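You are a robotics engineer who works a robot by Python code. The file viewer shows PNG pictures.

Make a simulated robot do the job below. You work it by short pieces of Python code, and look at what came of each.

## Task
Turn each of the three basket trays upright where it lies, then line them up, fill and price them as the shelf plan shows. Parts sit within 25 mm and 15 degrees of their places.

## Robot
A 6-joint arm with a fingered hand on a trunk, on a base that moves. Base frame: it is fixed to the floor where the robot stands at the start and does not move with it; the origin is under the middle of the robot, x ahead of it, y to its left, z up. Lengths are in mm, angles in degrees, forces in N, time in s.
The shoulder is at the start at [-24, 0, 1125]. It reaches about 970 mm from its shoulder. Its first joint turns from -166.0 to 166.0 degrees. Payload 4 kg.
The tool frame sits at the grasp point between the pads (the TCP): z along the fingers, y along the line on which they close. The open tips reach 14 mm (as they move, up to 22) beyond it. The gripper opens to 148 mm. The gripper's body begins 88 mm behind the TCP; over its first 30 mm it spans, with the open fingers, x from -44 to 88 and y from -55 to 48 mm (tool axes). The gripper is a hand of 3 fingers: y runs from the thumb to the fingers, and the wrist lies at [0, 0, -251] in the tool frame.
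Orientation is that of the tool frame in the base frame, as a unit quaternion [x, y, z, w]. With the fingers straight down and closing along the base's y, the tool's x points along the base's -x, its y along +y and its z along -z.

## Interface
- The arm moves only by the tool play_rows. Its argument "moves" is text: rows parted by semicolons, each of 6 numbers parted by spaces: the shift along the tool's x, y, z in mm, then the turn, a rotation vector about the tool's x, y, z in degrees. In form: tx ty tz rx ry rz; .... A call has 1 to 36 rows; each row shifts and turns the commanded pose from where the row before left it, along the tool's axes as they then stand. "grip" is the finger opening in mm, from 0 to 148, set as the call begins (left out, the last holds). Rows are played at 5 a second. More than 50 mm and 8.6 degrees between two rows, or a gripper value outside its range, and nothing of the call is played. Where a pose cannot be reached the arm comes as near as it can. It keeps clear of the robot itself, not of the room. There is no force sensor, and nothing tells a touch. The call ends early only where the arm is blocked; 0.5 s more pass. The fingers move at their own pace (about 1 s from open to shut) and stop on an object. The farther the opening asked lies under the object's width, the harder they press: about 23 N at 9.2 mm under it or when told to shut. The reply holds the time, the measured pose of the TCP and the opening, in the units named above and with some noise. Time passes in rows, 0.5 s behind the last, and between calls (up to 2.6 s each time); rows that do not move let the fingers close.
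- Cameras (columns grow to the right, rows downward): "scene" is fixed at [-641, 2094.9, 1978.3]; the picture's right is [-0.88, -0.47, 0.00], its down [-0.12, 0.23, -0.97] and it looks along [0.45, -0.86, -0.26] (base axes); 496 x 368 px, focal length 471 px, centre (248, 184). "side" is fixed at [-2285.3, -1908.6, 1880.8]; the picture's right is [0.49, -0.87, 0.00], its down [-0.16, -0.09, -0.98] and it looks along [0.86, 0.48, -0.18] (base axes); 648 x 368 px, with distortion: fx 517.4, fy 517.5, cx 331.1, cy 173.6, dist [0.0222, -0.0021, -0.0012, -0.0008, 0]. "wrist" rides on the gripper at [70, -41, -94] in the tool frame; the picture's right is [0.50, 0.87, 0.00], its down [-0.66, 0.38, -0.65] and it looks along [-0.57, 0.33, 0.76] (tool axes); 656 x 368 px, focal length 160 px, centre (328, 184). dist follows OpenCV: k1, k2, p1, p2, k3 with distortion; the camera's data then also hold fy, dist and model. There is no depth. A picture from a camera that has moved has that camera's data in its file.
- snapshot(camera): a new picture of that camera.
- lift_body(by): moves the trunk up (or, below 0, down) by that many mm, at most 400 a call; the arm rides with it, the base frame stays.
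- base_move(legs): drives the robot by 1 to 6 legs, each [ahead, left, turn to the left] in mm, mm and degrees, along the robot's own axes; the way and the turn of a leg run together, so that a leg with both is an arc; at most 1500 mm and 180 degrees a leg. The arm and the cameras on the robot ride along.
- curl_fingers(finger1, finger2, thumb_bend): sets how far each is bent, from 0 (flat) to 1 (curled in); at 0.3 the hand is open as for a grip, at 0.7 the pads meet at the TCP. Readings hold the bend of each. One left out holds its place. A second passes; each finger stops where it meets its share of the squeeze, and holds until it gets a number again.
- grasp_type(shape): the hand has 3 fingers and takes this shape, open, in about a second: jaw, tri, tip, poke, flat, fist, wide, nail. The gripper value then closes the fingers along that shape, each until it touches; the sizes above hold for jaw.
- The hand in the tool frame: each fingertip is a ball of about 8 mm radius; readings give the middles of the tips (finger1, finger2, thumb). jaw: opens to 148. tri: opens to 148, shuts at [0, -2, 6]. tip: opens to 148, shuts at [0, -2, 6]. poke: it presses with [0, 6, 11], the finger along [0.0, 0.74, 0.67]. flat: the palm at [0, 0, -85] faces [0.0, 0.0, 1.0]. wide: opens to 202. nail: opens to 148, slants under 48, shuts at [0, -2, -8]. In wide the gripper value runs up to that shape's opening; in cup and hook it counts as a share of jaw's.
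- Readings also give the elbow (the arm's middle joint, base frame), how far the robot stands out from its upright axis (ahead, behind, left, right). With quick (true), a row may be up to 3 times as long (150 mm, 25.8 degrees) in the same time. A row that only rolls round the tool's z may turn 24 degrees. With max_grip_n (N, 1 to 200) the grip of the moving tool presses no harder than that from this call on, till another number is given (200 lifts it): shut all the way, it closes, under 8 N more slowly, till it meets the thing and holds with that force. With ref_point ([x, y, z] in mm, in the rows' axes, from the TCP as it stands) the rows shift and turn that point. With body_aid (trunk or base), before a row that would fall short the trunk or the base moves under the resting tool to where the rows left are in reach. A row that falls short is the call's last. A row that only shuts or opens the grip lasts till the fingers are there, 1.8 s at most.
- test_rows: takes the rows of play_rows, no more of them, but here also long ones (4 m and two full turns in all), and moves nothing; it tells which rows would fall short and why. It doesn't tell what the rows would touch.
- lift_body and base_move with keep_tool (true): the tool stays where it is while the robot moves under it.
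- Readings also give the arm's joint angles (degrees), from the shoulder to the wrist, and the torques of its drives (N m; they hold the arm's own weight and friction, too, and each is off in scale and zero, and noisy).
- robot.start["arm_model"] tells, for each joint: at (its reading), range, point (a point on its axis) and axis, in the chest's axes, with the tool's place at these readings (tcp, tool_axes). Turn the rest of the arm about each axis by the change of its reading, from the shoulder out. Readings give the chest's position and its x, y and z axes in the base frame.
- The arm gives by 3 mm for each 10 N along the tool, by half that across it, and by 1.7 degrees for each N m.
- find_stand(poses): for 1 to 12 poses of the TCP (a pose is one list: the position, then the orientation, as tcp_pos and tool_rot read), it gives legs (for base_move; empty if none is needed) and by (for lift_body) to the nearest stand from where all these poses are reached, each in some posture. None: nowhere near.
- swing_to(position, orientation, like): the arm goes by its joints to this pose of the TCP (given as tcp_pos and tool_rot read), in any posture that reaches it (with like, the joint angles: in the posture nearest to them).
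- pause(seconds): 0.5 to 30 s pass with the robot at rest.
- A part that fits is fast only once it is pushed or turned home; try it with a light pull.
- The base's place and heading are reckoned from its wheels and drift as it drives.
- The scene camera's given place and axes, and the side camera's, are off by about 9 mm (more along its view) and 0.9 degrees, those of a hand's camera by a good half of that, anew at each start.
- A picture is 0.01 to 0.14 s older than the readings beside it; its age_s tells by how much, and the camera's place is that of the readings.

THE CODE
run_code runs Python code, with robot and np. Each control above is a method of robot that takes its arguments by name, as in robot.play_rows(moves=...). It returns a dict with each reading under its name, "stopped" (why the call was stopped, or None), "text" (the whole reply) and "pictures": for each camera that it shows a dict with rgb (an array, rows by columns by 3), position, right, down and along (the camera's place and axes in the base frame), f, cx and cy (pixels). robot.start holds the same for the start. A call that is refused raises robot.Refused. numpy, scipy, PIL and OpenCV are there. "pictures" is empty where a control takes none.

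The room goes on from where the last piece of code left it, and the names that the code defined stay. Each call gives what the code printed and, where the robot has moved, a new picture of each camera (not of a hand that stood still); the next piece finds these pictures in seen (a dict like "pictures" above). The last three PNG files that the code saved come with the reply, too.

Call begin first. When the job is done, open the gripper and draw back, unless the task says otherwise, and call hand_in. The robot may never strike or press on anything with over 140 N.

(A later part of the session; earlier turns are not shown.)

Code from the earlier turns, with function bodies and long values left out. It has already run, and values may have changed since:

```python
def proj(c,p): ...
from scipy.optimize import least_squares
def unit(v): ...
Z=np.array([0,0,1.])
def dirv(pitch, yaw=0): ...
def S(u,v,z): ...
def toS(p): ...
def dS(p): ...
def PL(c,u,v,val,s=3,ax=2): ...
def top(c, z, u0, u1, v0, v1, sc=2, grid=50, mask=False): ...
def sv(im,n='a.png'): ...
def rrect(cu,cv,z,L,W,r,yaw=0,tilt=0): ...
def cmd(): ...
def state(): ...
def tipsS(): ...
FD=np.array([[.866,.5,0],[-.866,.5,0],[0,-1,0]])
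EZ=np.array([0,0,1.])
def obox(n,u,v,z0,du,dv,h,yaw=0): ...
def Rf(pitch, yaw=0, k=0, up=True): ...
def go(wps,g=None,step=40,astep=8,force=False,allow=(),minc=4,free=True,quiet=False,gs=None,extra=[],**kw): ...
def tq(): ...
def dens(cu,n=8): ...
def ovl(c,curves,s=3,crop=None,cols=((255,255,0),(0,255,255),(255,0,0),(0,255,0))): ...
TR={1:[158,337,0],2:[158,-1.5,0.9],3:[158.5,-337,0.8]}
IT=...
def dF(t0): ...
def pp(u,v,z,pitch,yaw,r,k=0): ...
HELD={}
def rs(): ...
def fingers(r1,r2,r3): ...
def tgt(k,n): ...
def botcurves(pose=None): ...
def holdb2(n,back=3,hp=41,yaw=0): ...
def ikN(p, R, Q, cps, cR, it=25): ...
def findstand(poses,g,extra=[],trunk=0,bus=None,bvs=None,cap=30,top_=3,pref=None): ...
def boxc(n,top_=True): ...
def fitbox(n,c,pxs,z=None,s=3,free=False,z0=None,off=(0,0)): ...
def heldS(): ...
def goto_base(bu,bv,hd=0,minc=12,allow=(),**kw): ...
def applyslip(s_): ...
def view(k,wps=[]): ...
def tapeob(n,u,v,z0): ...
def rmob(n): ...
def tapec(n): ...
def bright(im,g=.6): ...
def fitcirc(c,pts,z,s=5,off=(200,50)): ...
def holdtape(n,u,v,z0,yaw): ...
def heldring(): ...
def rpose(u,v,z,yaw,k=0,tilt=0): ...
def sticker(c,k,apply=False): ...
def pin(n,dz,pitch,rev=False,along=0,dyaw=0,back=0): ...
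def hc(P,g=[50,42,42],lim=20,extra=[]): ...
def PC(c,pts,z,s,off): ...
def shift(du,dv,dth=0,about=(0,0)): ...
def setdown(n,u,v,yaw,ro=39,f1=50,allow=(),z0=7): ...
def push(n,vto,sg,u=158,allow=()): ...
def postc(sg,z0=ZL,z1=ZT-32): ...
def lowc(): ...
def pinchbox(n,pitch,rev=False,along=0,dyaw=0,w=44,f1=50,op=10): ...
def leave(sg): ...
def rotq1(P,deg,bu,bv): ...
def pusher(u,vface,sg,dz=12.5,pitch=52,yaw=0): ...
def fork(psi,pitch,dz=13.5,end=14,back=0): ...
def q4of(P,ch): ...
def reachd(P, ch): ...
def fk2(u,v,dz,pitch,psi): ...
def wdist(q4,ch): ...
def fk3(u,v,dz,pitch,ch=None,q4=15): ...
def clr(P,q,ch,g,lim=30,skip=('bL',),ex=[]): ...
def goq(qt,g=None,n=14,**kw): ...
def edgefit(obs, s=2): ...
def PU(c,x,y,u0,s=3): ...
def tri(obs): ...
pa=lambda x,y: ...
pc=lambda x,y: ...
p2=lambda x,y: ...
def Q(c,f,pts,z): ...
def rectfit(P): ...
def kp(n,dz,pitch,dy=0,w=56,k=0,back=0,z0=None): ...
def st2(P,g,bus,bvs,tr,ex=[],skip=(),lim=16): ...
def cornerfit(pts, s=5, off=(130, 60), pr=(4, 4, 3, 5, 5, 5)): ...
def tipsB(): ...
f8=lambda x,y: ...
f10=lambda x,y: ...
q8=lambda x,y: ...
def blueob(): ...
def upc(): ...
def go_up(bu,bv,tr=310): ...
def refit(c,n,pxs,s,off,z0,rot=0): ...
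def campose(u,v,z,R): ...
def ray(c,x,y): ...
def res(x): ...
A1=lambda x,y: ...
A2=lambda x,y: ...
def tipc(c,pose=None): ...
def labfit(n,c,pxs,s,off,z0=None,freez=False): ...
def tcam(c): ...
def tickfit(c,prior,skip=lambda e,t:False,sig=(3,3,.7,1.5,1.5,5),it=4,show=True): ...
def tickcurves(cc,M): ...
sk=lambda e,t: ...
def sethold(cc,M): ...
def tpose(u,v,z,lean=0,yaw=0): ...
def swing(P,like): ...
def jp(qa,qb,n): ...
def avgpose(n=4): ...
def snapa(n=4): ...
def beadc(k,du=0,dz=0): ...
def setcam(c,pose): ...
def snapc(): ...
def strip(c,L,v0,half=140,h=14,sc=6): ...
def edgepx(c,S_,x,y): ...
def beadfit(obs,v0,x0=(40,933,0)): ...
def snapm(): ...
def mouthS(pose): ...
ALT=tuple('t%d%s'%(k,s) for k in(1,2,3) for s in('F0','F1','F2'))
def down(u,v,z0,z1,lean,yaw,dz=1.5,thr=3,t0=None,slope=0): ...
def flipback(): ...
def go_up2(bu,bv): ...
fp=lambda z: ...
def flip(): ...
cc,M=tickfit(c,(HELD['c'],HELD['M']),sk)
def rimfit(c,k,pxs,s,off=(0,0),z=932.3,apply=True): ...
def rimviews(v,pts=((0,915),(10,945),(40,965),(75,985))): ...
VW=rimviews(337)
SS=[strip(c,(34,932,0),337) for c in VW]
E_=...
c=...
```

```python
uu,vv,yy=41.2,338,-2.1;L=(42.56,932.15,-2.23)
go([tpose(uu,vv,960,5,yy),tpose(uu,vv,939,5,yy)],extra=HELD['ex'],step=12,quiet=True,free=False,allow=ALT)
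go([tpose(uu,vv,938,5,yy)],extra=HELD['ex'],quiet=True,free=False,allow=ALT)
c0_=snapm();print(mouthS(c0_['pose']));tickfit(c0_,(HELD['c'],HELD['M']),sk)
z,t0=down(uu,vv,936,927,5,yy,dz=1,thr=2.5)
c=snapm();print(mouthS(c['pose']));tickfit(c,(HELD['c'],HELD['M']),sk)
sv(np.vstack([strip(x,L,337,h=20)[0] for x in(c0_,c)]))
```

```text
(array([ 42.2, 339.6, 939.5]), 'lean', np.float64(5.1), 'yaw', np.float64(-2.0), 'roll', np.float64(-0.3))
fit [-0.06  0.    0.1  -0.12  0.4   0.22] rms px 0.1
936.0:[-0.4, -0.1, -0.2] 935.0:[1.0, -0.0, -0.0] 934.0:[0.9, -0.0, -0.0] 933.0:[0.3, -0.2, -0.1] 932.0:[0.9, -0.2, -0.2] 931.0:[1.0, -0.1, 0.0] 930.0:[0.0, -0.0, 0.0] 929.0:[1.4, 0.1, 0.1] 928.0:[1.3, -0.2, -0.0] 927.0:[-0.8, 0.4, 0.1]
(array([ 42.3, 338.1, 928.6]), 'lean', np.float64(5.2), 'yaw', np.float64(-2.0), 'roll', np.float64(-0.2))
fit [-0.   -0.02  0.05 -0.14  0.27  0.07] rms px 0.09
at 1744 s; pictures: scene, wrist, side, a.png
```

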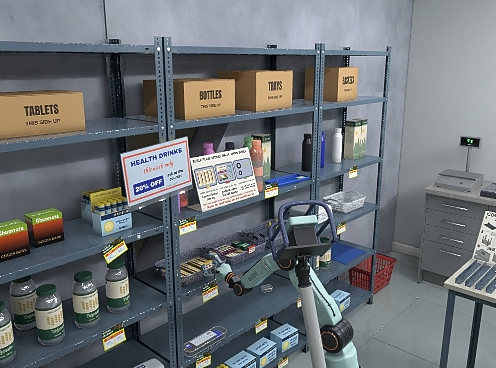

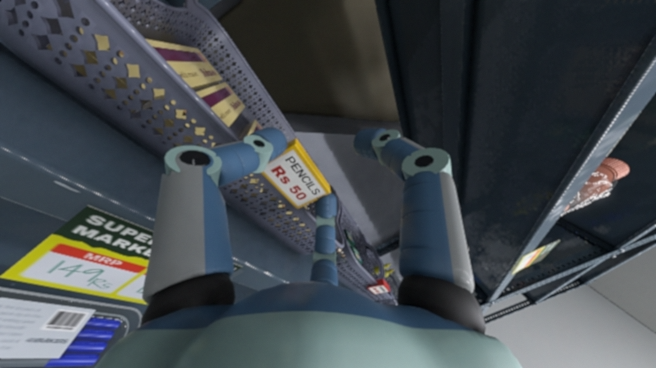

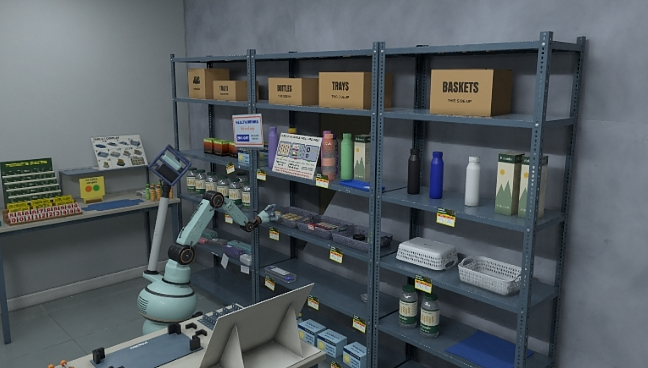

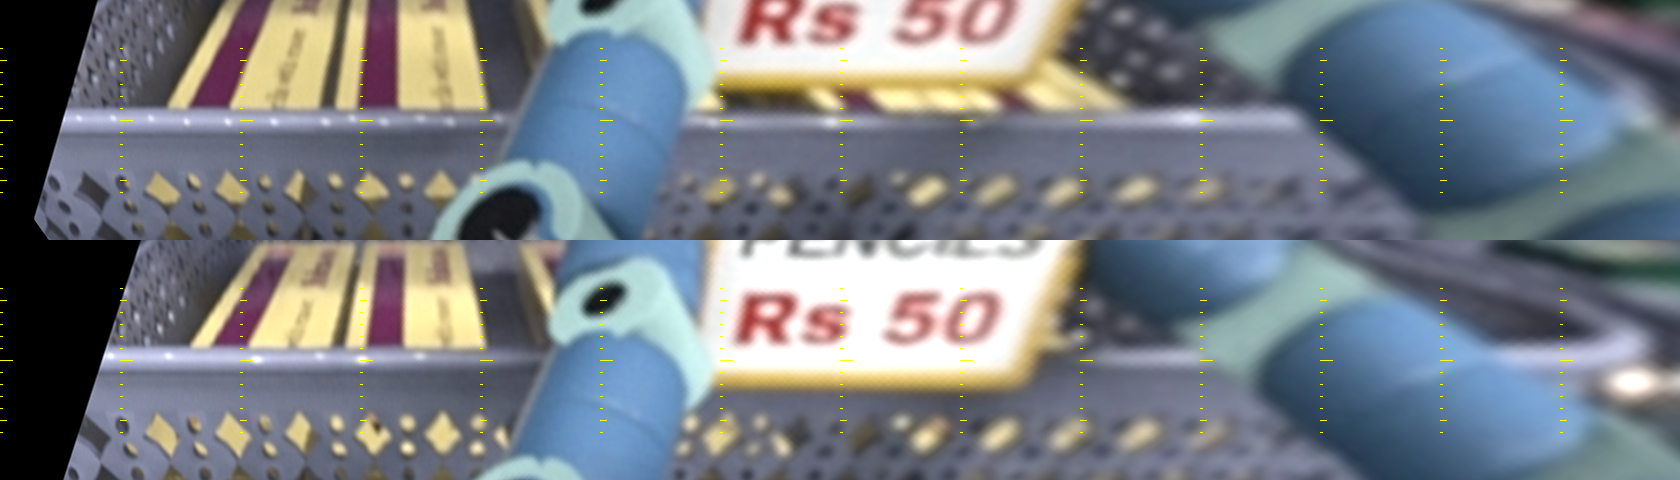

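```python
go([tpose(uu+.3,vv,925.5,7,yy)],extra=HELD['ex'],quiet=True,free=False,allow=ALT);print(dF(t0).round(1))
z,t0=down(uu+.5,vv,924,908,7,yy,dz=1.5,thr=2.2,t0=t0,slope=.125)
c=snapm();print(mouthS(c['pose']));tickfit(c,(HELD['c'],HELD['M']),sk)
sv(strip(c,L,337,h=28)[0])
```

```text
[ 0.1 -0.1 -0.3]
924.0:[0.9, -0.2, -0.1] 922.5:[1.0, -0.0, 0.0] 921.0:[1.1, -0.0, 0.0] 919.5:[0.9, -0.2, 0.1] 918.0:[0.3, 0.3, -0.3] 916.5:[1.0, 0.1, 0.1] 915.0:[2.1, -0.0, 0.1] 913.5:[0.6, 0.7, 2.7]
(array([ 42.8, 338.3, 916.5]), 'lean', np.float64(7.4), 'yaw', np.float64(-2.1), 'roll', np.float64(-0.1))
fit [-0.43  0.43 -0.05  0.05 -0.16  0.63] rms px 0.09
at 1749 s; pictures: scene, wrist, side, a.png
```

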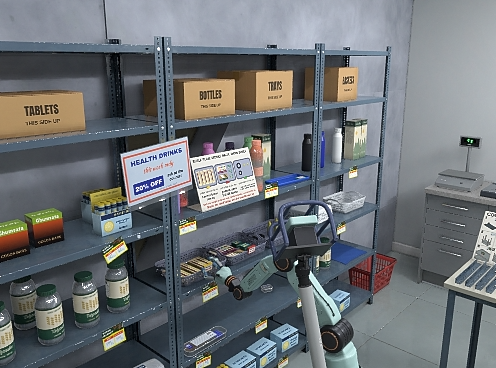

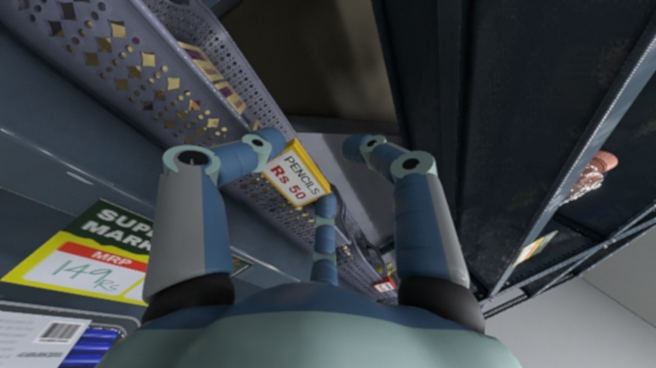

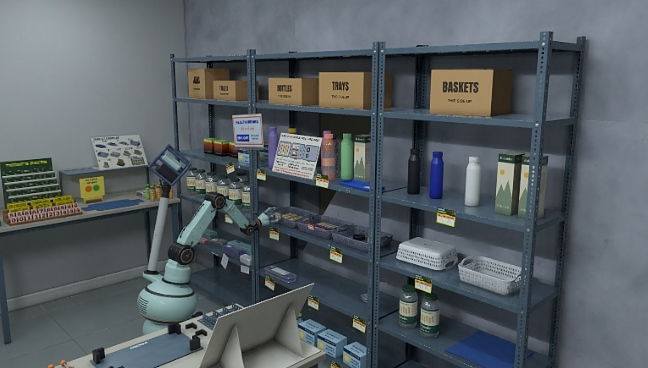

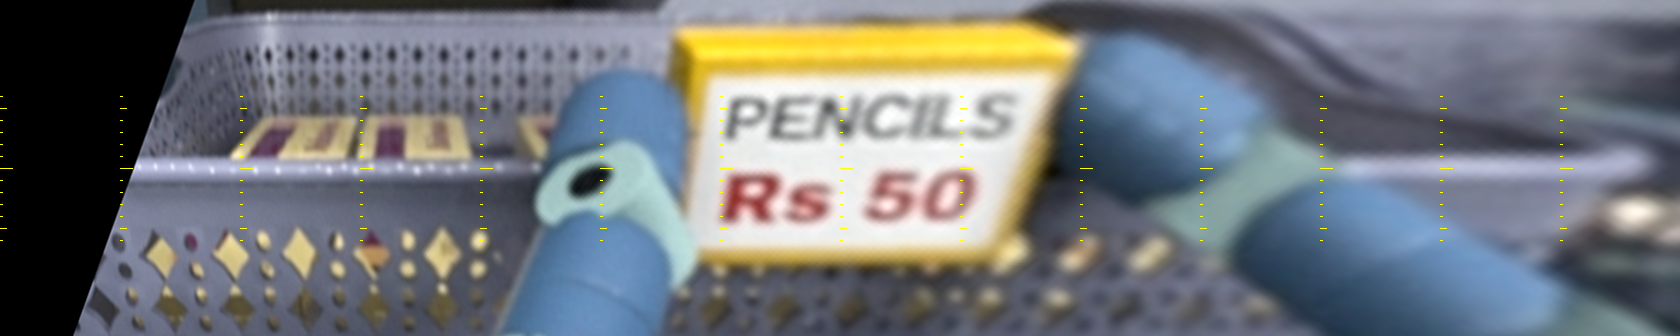

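```python
go([tpose(uu+1.5,vv,916.5,7,yy)],extra=HELD['ex'],quiet=True,free=False,allow=ALT);print(dF(t0).round(1))
c1=snapm()
fingers(25,43,43);print(dF(t0).round(1),rs())
c=snapm();print(mouthS(c['pose']));tickfit(c,(HELD['c']-HELD['M'][:,0]*7,HELD['M']),sk);im1=strip(c,L,337,h=28)[0]
go([tpose(uu-7,vv,920,7,yy),tpose(8,vv,927,7,yy)],quiet=True,allow=ALT,step=8)
TH=dict(HELD);HELD.clear()
fingers(40,60,60);c=snapm();sv(np.vstack([im1,strip(c,L,337,h=28)[0]]))
```

```text
[-0.3 -0.1  0.6]
[-2.4 -1.8  5.9] [np.float64(24.894376875109767), np.float64(42.569942447694245), np.float64(47.600945368763426)]
(array([ 42. , 338.5, 919.5]), 'lean', np.float64(7.5), 'yaw', np.float64(-1.9), 'roll', np.float64(0.1))
fit [ -1.29   0.94  -0.12   0.15 -13.73  -0.72] rms px 0.07
at 1755 s; pictures: scene, wrist, side, a.png
```

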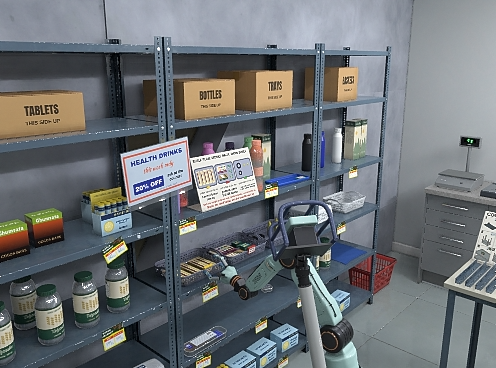

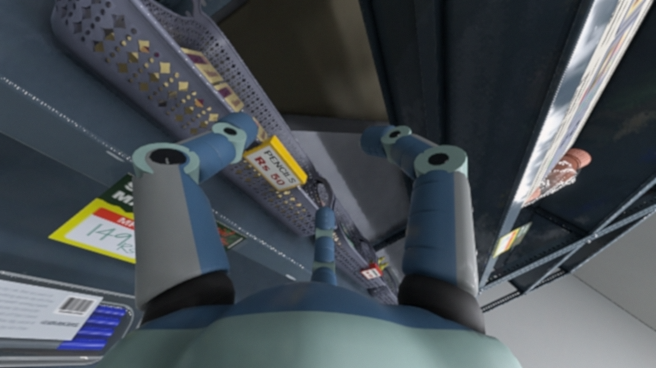

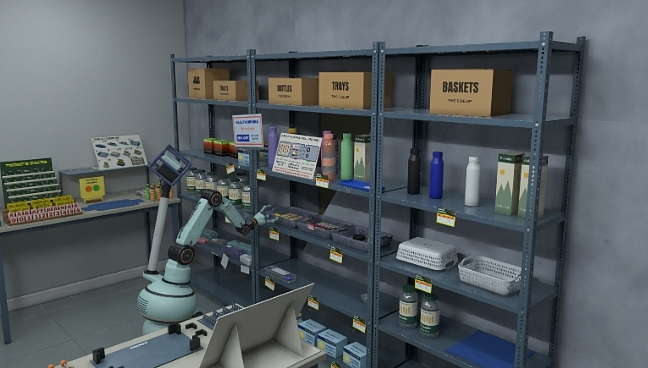

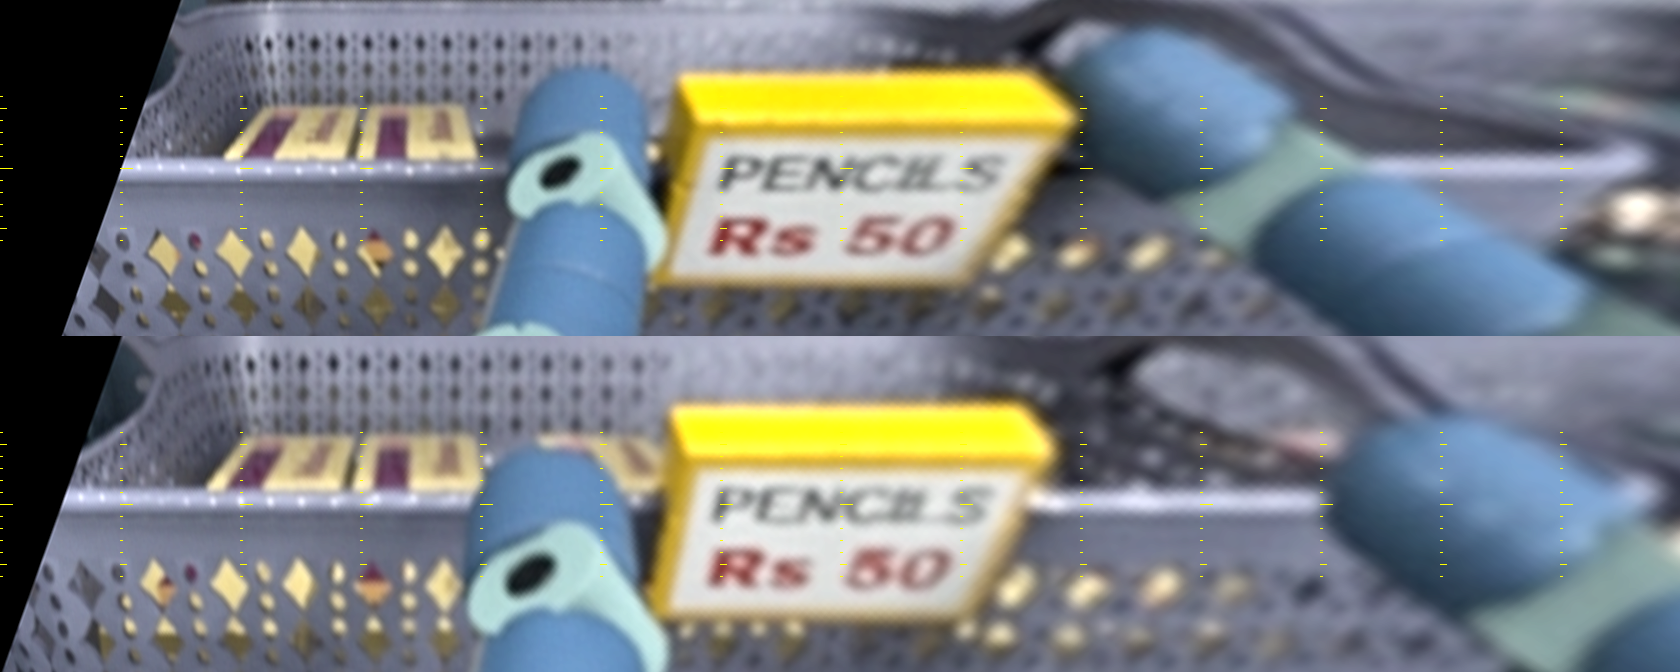

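```python
def seatB(lean,yaw):
    f=dirv(0,yaw);a=np.radians(lean);xt=Z*np.cos(a)-f*np.sin(a);yt=np.cross(Z,f);return np.stack([xt,yt,np.cross(xt,yt)],1)
def seatfit(c,L,v,lean=12,skip=lambda e,t:False,draw=True,crop=(170,90,370,230)):
    p,R=c['pose'];B=seatB(lean,L[2]);c0=S(L[0],v,L[1])-B@np.array([2.7,0,5.5])
    cc,M=tickfit(c,(R.T@(c0-p),R.T@B),skip,sig=(2,6,1.5,1.5,10,3),it=6)
    X=toS(p+R@(cc+M@np.array([2.7,0,5.5])));xt=dS(R@M[:,0]);yt=dS(R@M[:,1])
    ln=np.degrees(np.arctan2(-xt[0],xt[2]));print('seat point',X.round(1),'lean %.1f roll %.1f yaw %.1f'%(ln,np.degrees(np.arcsin(yt[2])),np.degrees(np.arctan2(-yt[0],yt[1]))))
    return ln,ovl(tcam(c),tickcurves(cc,M),s=6,crop=crop)
Rh=cmd()[1]
ln,im=seatfit(c,L,338,20);sv(im)
```

```text
fit [-0.17  1.44  1.41 -0.13 -1.17  0.06] rms px 0.09
seat point [ 41.3 339.5 931.4] lean 21.2 roll -0.0 yaw -2.4
at 1755 s; pictures: a.png
```

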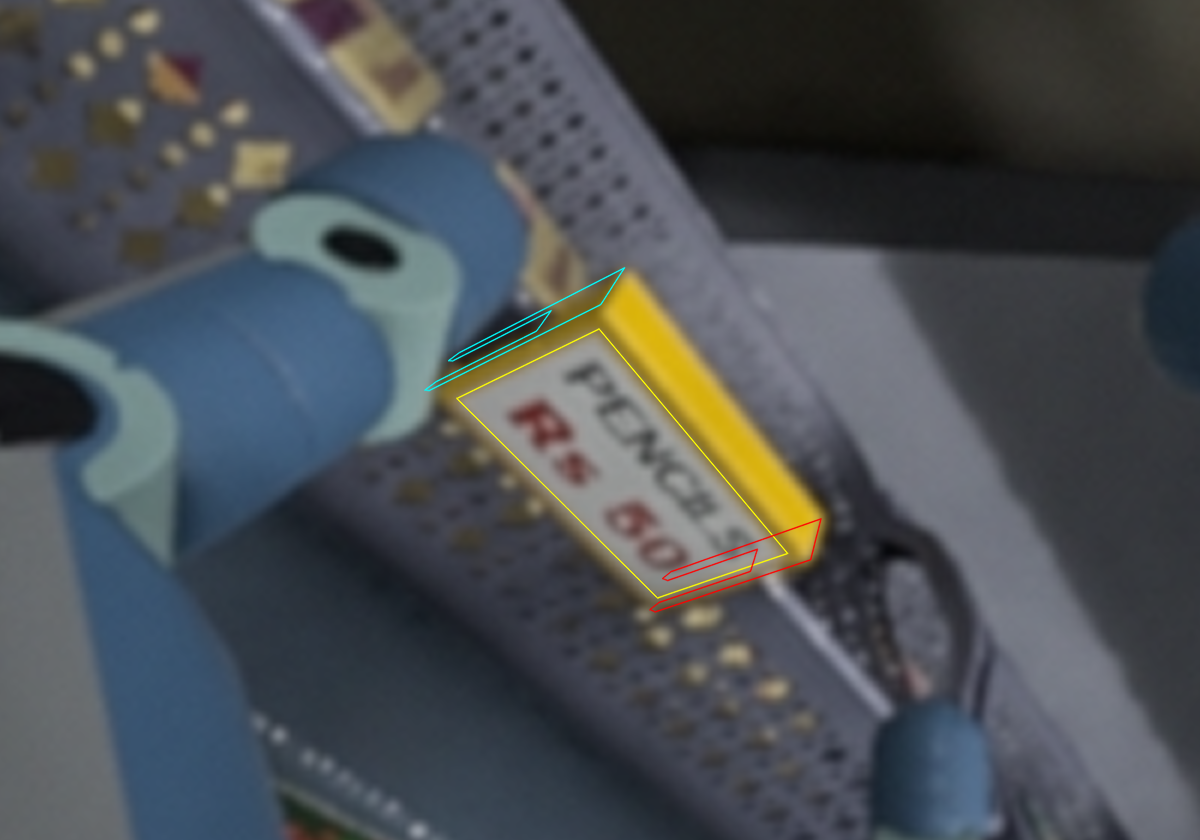

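```python
def nudge(u,v,yaw,z=944,n='tY'):
    go([pp(u-22,v,z+2,-8,yaw,20)],quiet=True,allow=ALT+(n,),free=False);fingers(40,20,20)
    go([pp(u-6,v,z,-8,yaw,20)],quiet=True,allow=ALT+(n,),free=False);t0=tq()
    for x in (u-3,u-1.5,u): go([pp(x,v,z,-8,yaw,20)],quiet=True,allow=ALT+(n,),free=False)
    print(dF(t0).round(1),tipsS()[1:].mean(0).round(1))
    go([pp(u-6,v,z,-8,yaw,20),pp(u-20,v,z+12,-8,yaw,20)],quiet=True,allow=ALT+(n,),free=False,step=6);fingers(40,60,60)
    go([pp(u-20,v,z+14,-8,yaw,39)],quiet=True,allow=ALT+(n,),free=False);return snapm()
c=nudge(24.5,339,-2.2);ln,im=seatfit(c,L,339,15);sv(im)
```

```text
[-1.4 -0.1 -0.1] [ 25.4 339.2 945.6]
fit [-0.81 -0.21  1.37 -0.03  7.54 -0.09] rms px 0.05
seat point [ 41.6 338.8 931.8] lean 7.5 roll 0.1 yaw -2.2
at 1763 s; pictures: scene, wrist, side, a.png
```

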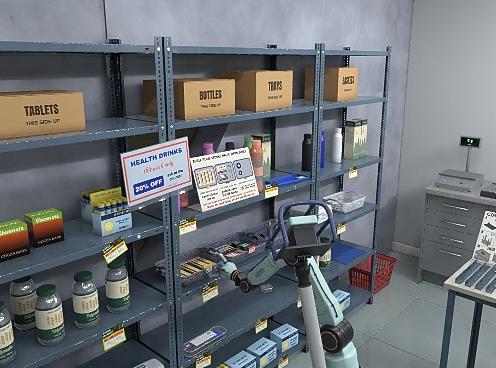

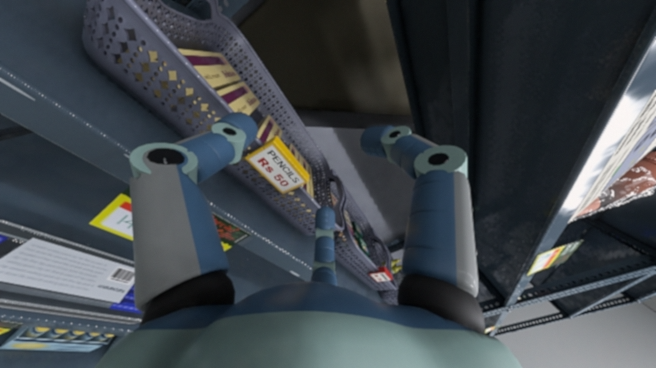

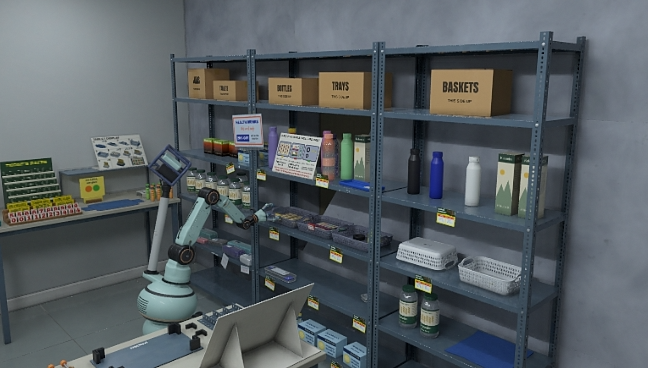

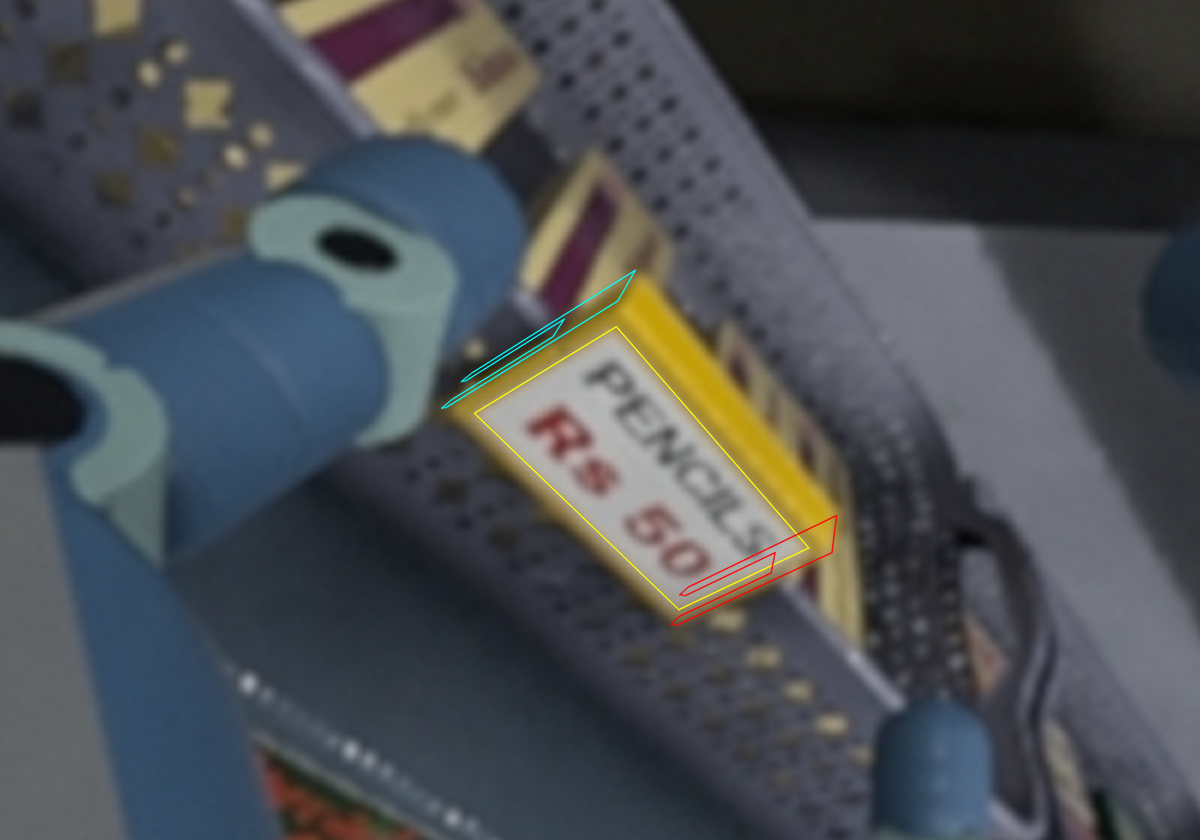

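```python
obox('tY',40,338,910,14,56,38,-2)
go([pp(-40,338,975,-10,0,39)],quiet=True);fingers(18,47,47)
flipback()
goto_base(-610,337);goto_base(-600,-2)
go_up2(-585,-400);state()
go([pp(0,-430,1310,56,-6,39)],step=20);fingers(45,60,60);c=snapm();sv(ovl(c,upc(),s=5,crop=(200,0,500,260)))
```

```text
t 1770.9 tcpS [-245.73  340.56 1009.4 ] z [0.62, 0.01, -0.79] y [0.4, -0.86, 0.31] gap 42.9 q [ -2.2 -24.3 110.   -1.3  42.2  61.4] trunk 0.0
base [-610.18  332.16   -0.58]
base [-596.47   -4.46   -0.28]
base [-600.31   -2.65   -0.18]
opt {} q [ -2. -24. 103.  -1.  42.  60.] [ -1. -21. 110.  -0.  43.  61.]
None
base [-586.33 -398.67   -0.98]
t 1786.0 tcpS [ -98.64 -407.49 1347.1 ] z [0.64, -0.0, -0.77] y [0.38, -0.87, 0.32] gap 42.9 q [ -0.4 -12.  104.3   0.3  43.2  59.6] trunk -312.0
chk n=6 err 0.0 dq 5 q4 81..104 q5 -3..0 q6 43..52 q7 60..65 {}
at 1790 s; pictures: scene, wrist, side, a.png
```

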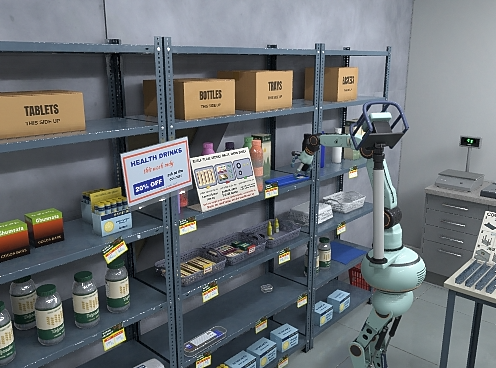

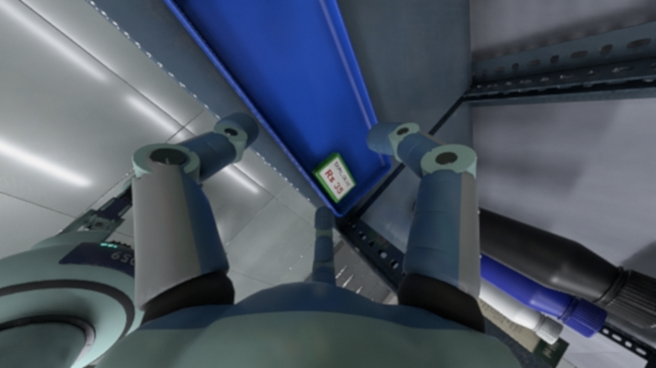

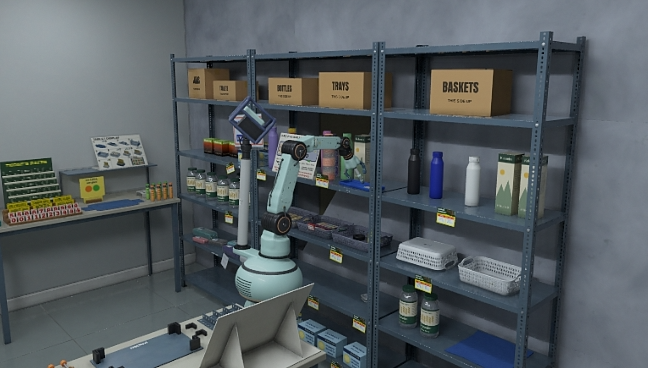

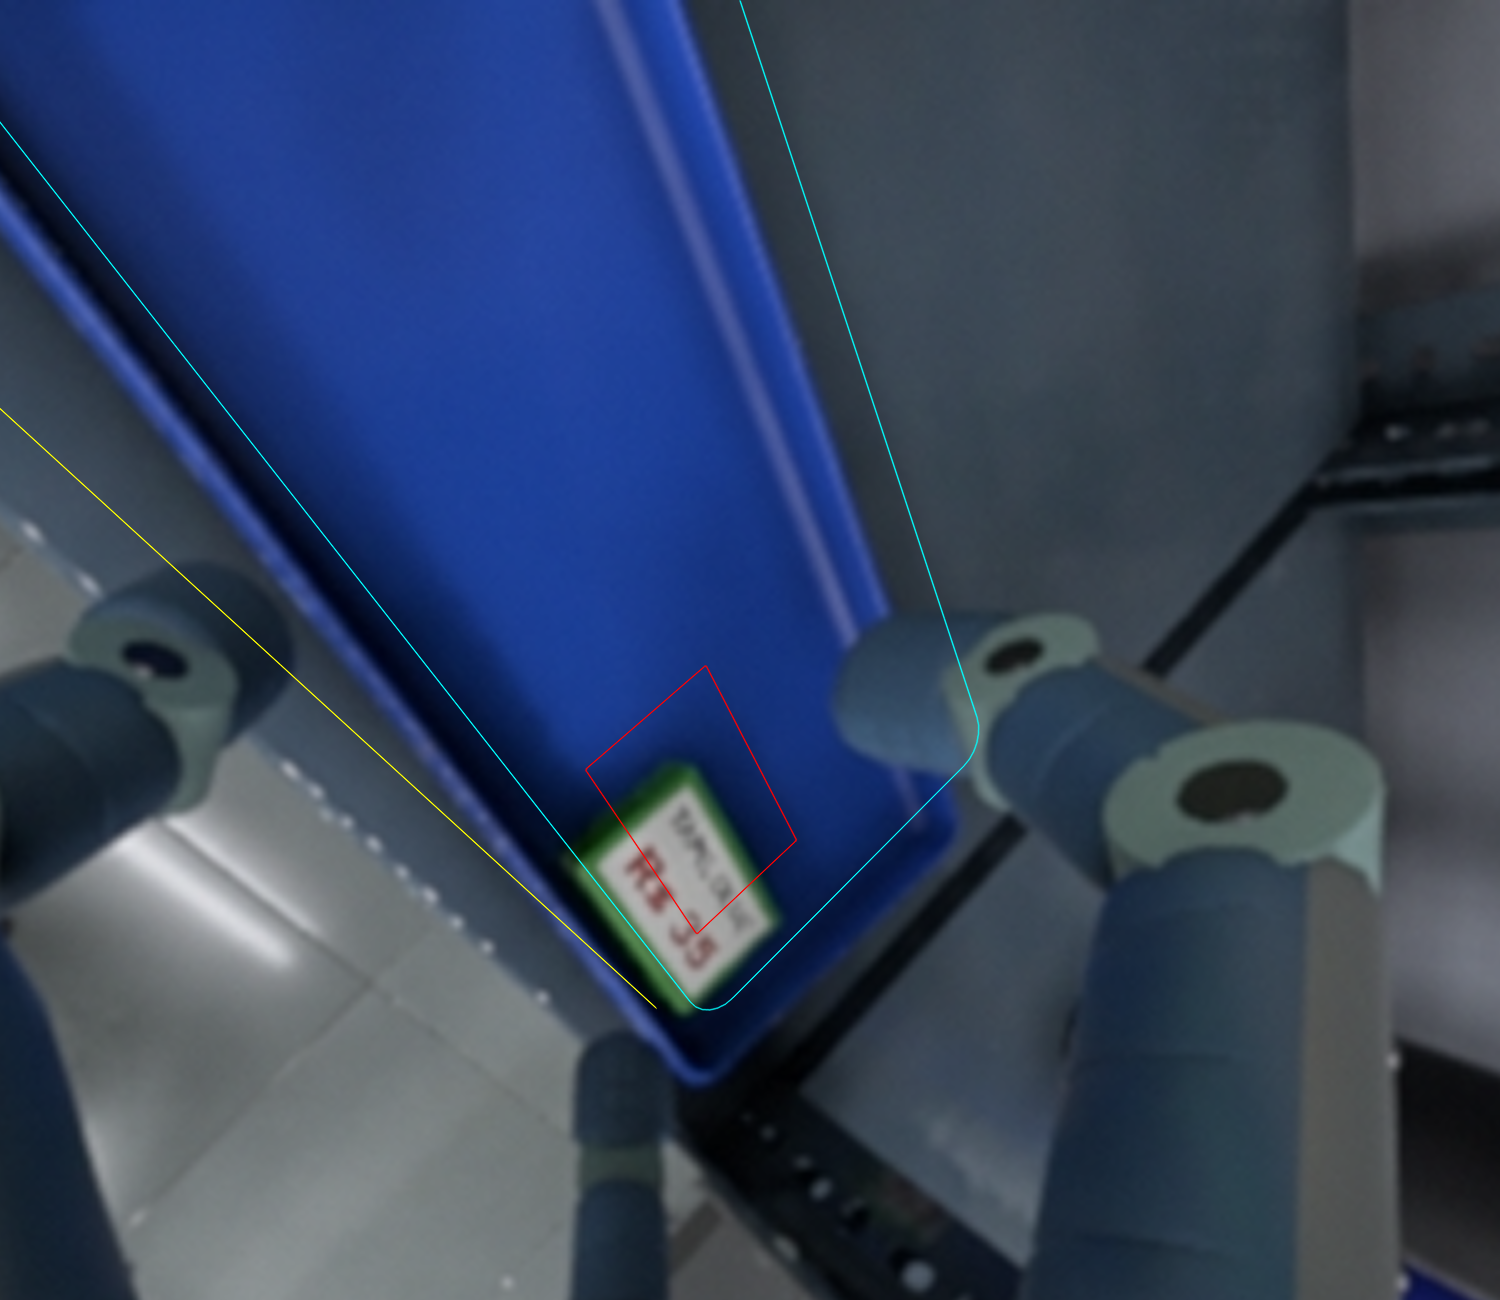

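```python
old=list(IT['tG']);x=labfit('tG',c,[(683,782),(768,918),(688,999),(597,861)],5,(200,0),1255.4)
shift(x[0]-old[0],x[1]-old[1],0,old[:2]);print(x[:3]-old)
def tipat(u,v,z,pitch,yaw,i,r):
    R=Rf(pitch,yaw,0,True);return S(u,v,z)-R@(unit(FD[i])*r+6*EZ),R
for pitch in (75,82,88):
  for yaw in (0,-15,-30):
    P=tipat(42,-514.5,1266,pitch,yaw,1,68)
    print(pitch,yaw,end=' ');st2(P,[25,68,68],(-490,),(-400,),310,skip=('bU','bl0'),lim=22)
```

```text
tG [  25.5 -490.7   -7.6 1255.4] res 0.94
[-18.03 -14.44  -0.3 ]
75 0 -490 -400 e0 [ 7. 16. 68.  3. 74. 53.] {'postR': (9, 'f2.2'), 'blF': (7, 'f3.2'), 'blB': (22, 'f1.2'), 'blR': (0, 'f2.2'), 'tG': (2, 'tip2')}
75 -15 -490 -400 e0 [ 6. 19. 64. -2. 76. 70.] {'postR': (10, 'f2.2'), 'blF': (18, 'f2.2'), 'blB': (11, 'tip1'), 'blR': (0, 'tip2'), 'tG': (2, 'tip2')}
75 -30 -490 -400 e0 [ 5. 23. 58. -6. 79. 85.] {'postR': (12, 'f2.2'), 'blF': (18, 'f2.2'), 'blB': (6, 'tip1'), 'blR': (0, 'tip2'), 'tG': (2, 'tip2')}
82 0 -490 -400 e0 [ 6. 22. 58.  2. 85. 54.] {'postR': (9, 'f2.2'), 'blF': (8, 'f3.2'), 'blB': (14, 'f1.2'), 'blR': (0, 'f2.2'), 'tG': (2, 'tip2')}
82 -15 -490 -400 e0 [ 6. 26. 53. -0. 87. 69.] {'postR': (10, 'f2.2'), 'blF': (20, 'f2.2'), 'blB': (5, 'f1.2'), 'blR': (0, 'tip2'), 'tG': (2, 'tip2')}
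82 -30 -490 -400 e0 [ 7. 29. 46. -2. 90. 83.] {'postR': (11, 'f2.2'), 'blF': (19, 'f2.2'), 'blB': (-2, 'tip1'), 'blR': (0, 'tip2'), 'tG': (2, 'tip2')}
88 0 -490 -400 e0 [ 6. 28. 48.  1. 95. 54.] {'postR': (9, 'f2.2'), 'blF': (9, 'f3.2'), 'blB': (7, 'f1.2'), 'blR': (0, 'f2.2'), 'tG': (2, 'tip2')}
88 -15 -490 -400 e0 [ 7. 32. 41.  0. 98. 68.] {'postR': (9, 'f2.2'), 'blF': (21, 'f2.2'), 'blB': (-2, 'f1.2'), 'blR': (0, 'tip2'), 'tG': (2, 'tip2')}
88 -30 -490 -400 e0 [  8.  37.  33.   0. 102.  82.] {'postR': (10, 'f2.2'), 'blF': (20, 'f2.2'), 'blB': (-7, 'tip1'), 'blR': (0, 'tip2'), 'tG': (2, 'tip2')}
at 1790 s; pictures: none, as the robot has not moved
```

```python
go([pp(15,-440,1298,62,-10,39)],step=15)
goto_base(-495,-395,keep_tool=True);fingers(25,68,68)
ft=lambda v,z,u=42:tipat(u,v,z,78,-12,1,68)
go([tipat(25,-500,1296,68,-12,1,68),ft(-512,1284)],step=10,astep=4)
c=snapm();state();print(tipsS())
sv(ovl(c,upc()+tipc(c,c['pose']),s=8,crop=(230,120,430,270)))
im=top(c,1266.4,0,120,-560,-420,8,20);sv(np.clip(im*1.5,0,255).astype(np.uint8),'b.png')
```

```text
chk n=2 err 0.0 dq 4 q4 76..82 q5 -3..-3 q6 51..59 q7 65..66 {'blF': '18 tip3@1'}
base [-497.92 -401.59   -1.28]
chk n=7 err 0.0 dq 6 q4 61..92 q5 -4..-1 q6 55..81 q7 66..69 {'b4': '8 j6@4', 'postR': '12 f2.2@6', 'blF': '15 tip3@0', 'blR': '11 tip2@6', 'bl0': '20 tip3@6', 'tG': '11 tip2@6'}
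t 1796.9 tcpS [  87.69 -460.4  1296.2 ] z [0.21, -0.04, -0.98] y [0.3, -0.95, 0.1] gap 72.9 q [ 4.3 21.8 60.5 -1.  81.3 66.6] trunk -312.0
[[ 113.38 -464.66 1296.15]
 [  44.38 -511.54 1283.43]
 [  66.93 -391.74 1284.03]]
at 1797 s; pictures: scene, wrist, side, a.png, b.png
```

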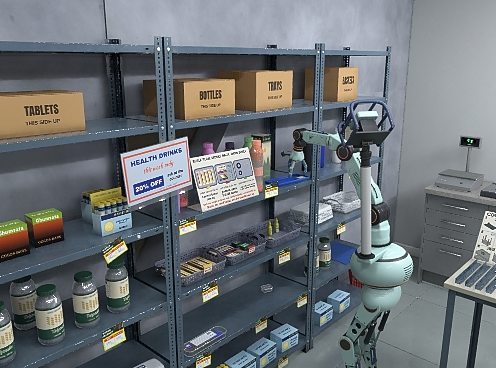

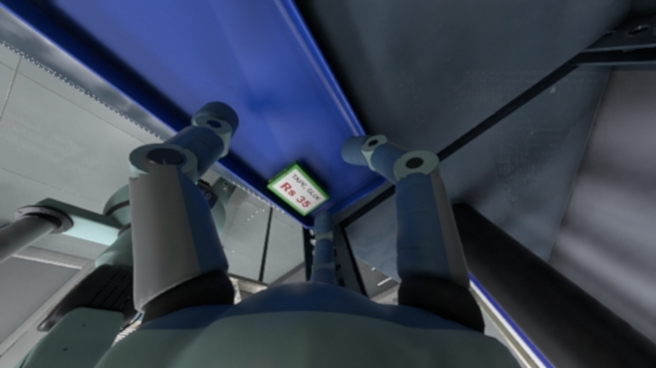

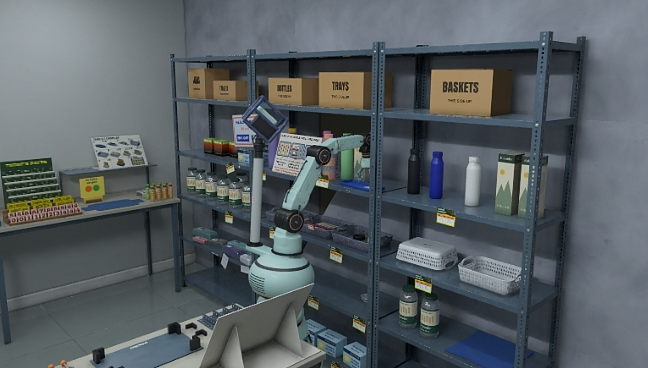

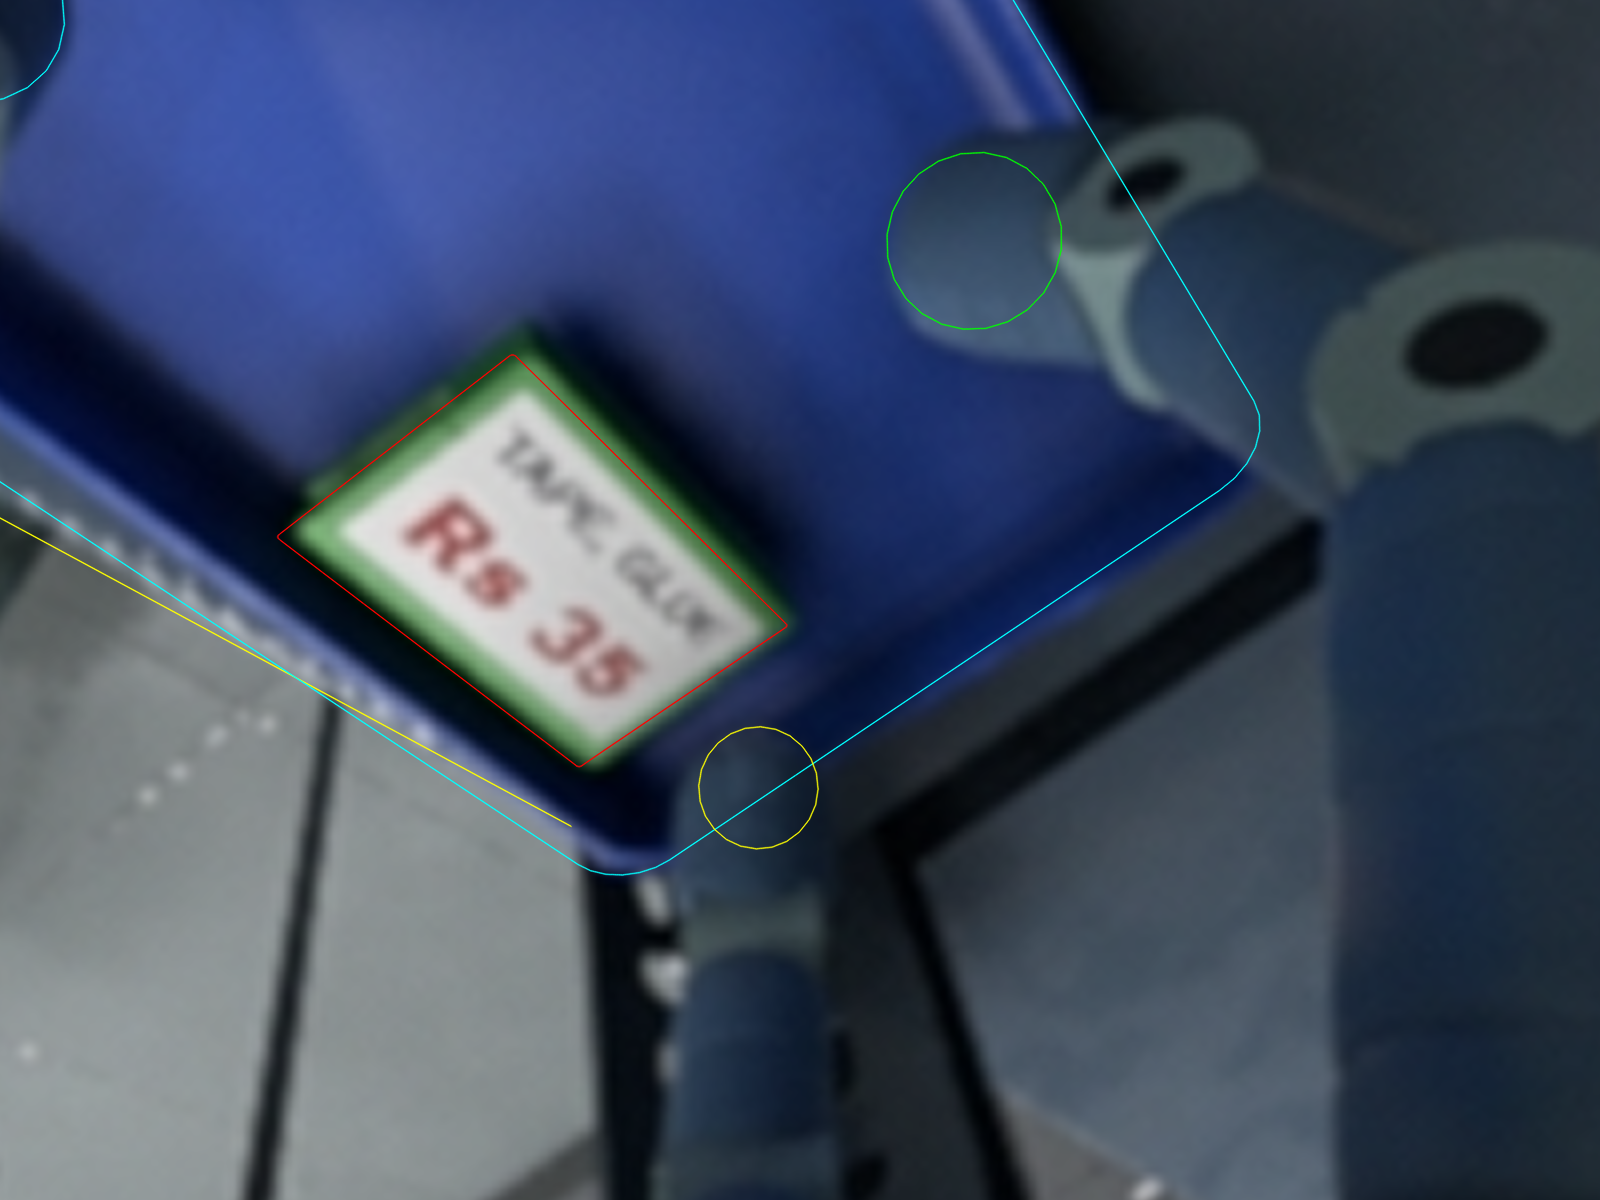

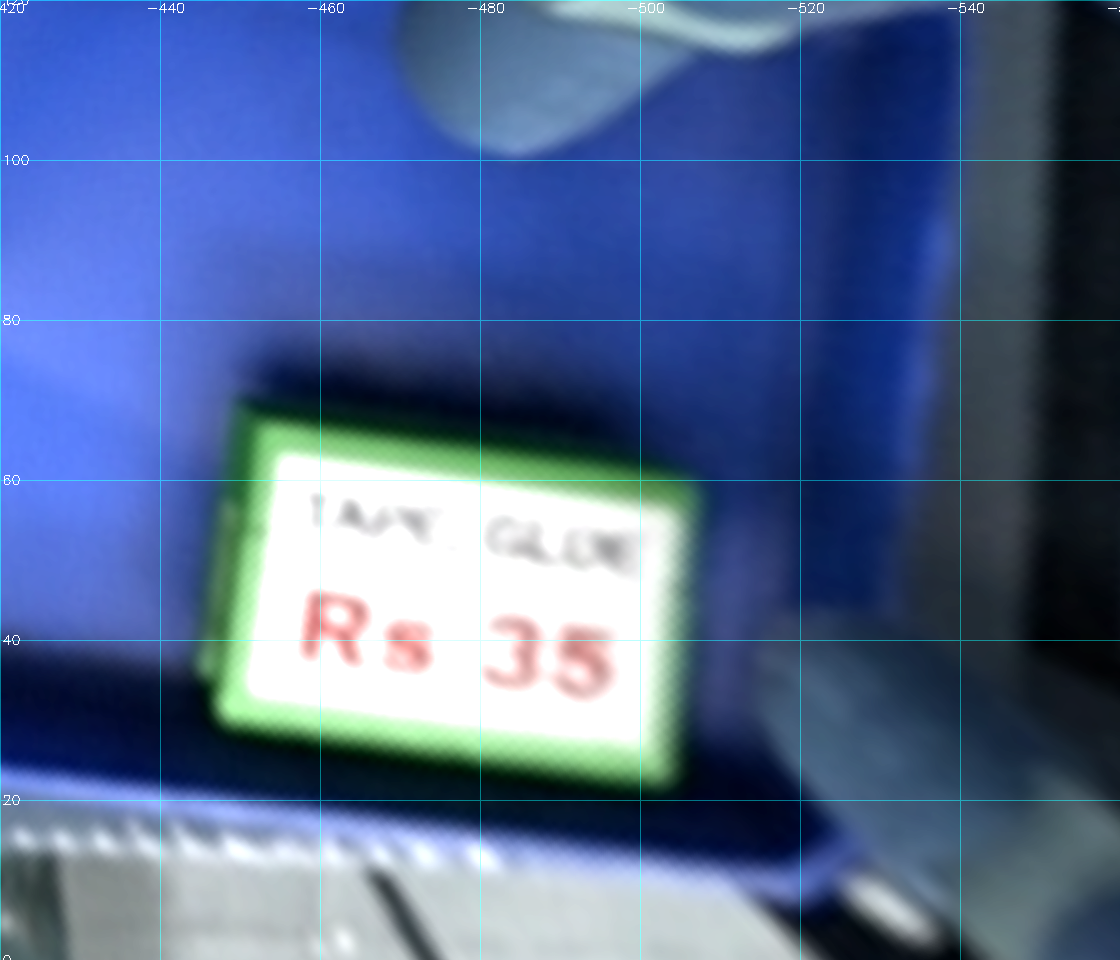

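```python
AL=('tG','bU','bl0','blR','postR')
go([ft(-516.5,1279,42.5)],allow=AL,quiet=True,free=False);t0=tq()
for z in (1276,1273,1271,1269,1267,1266):
    go([ft(-516.5,z,42.5)],allow=AL,quiet=True,free=False);f=dF(t0);print(z,f.round(1),end=' ')
    if f[2]>2.5: break
print(tipsS()[1])
if z<=1269:
    go([ft(-516.5+25,z,42.5+3.5)],allow=AL,quiet=True,free=False,step=4);print(dF(t0).round(1))
c=snapm();sv(ovl(c,upc()+tipc(c,c['pose']),s=8,crop=(230,120,430,270)))
```

```text
1276 [-0.2  0.  -0. ] 1273 [-0.2 -0.   0. ] 1271 [-0.1 -0.  -0. ] 1269 [-0.3 -0.  -0.3] 1267 [-0.4 -0.   0.4] 1266 [-0.3  0.1  0.1] [  43.7  -517.95 1265.43]
[-0.2 -0.3  0.6]
at 1803 s; pictures: scene, wrist, side, a.png
```

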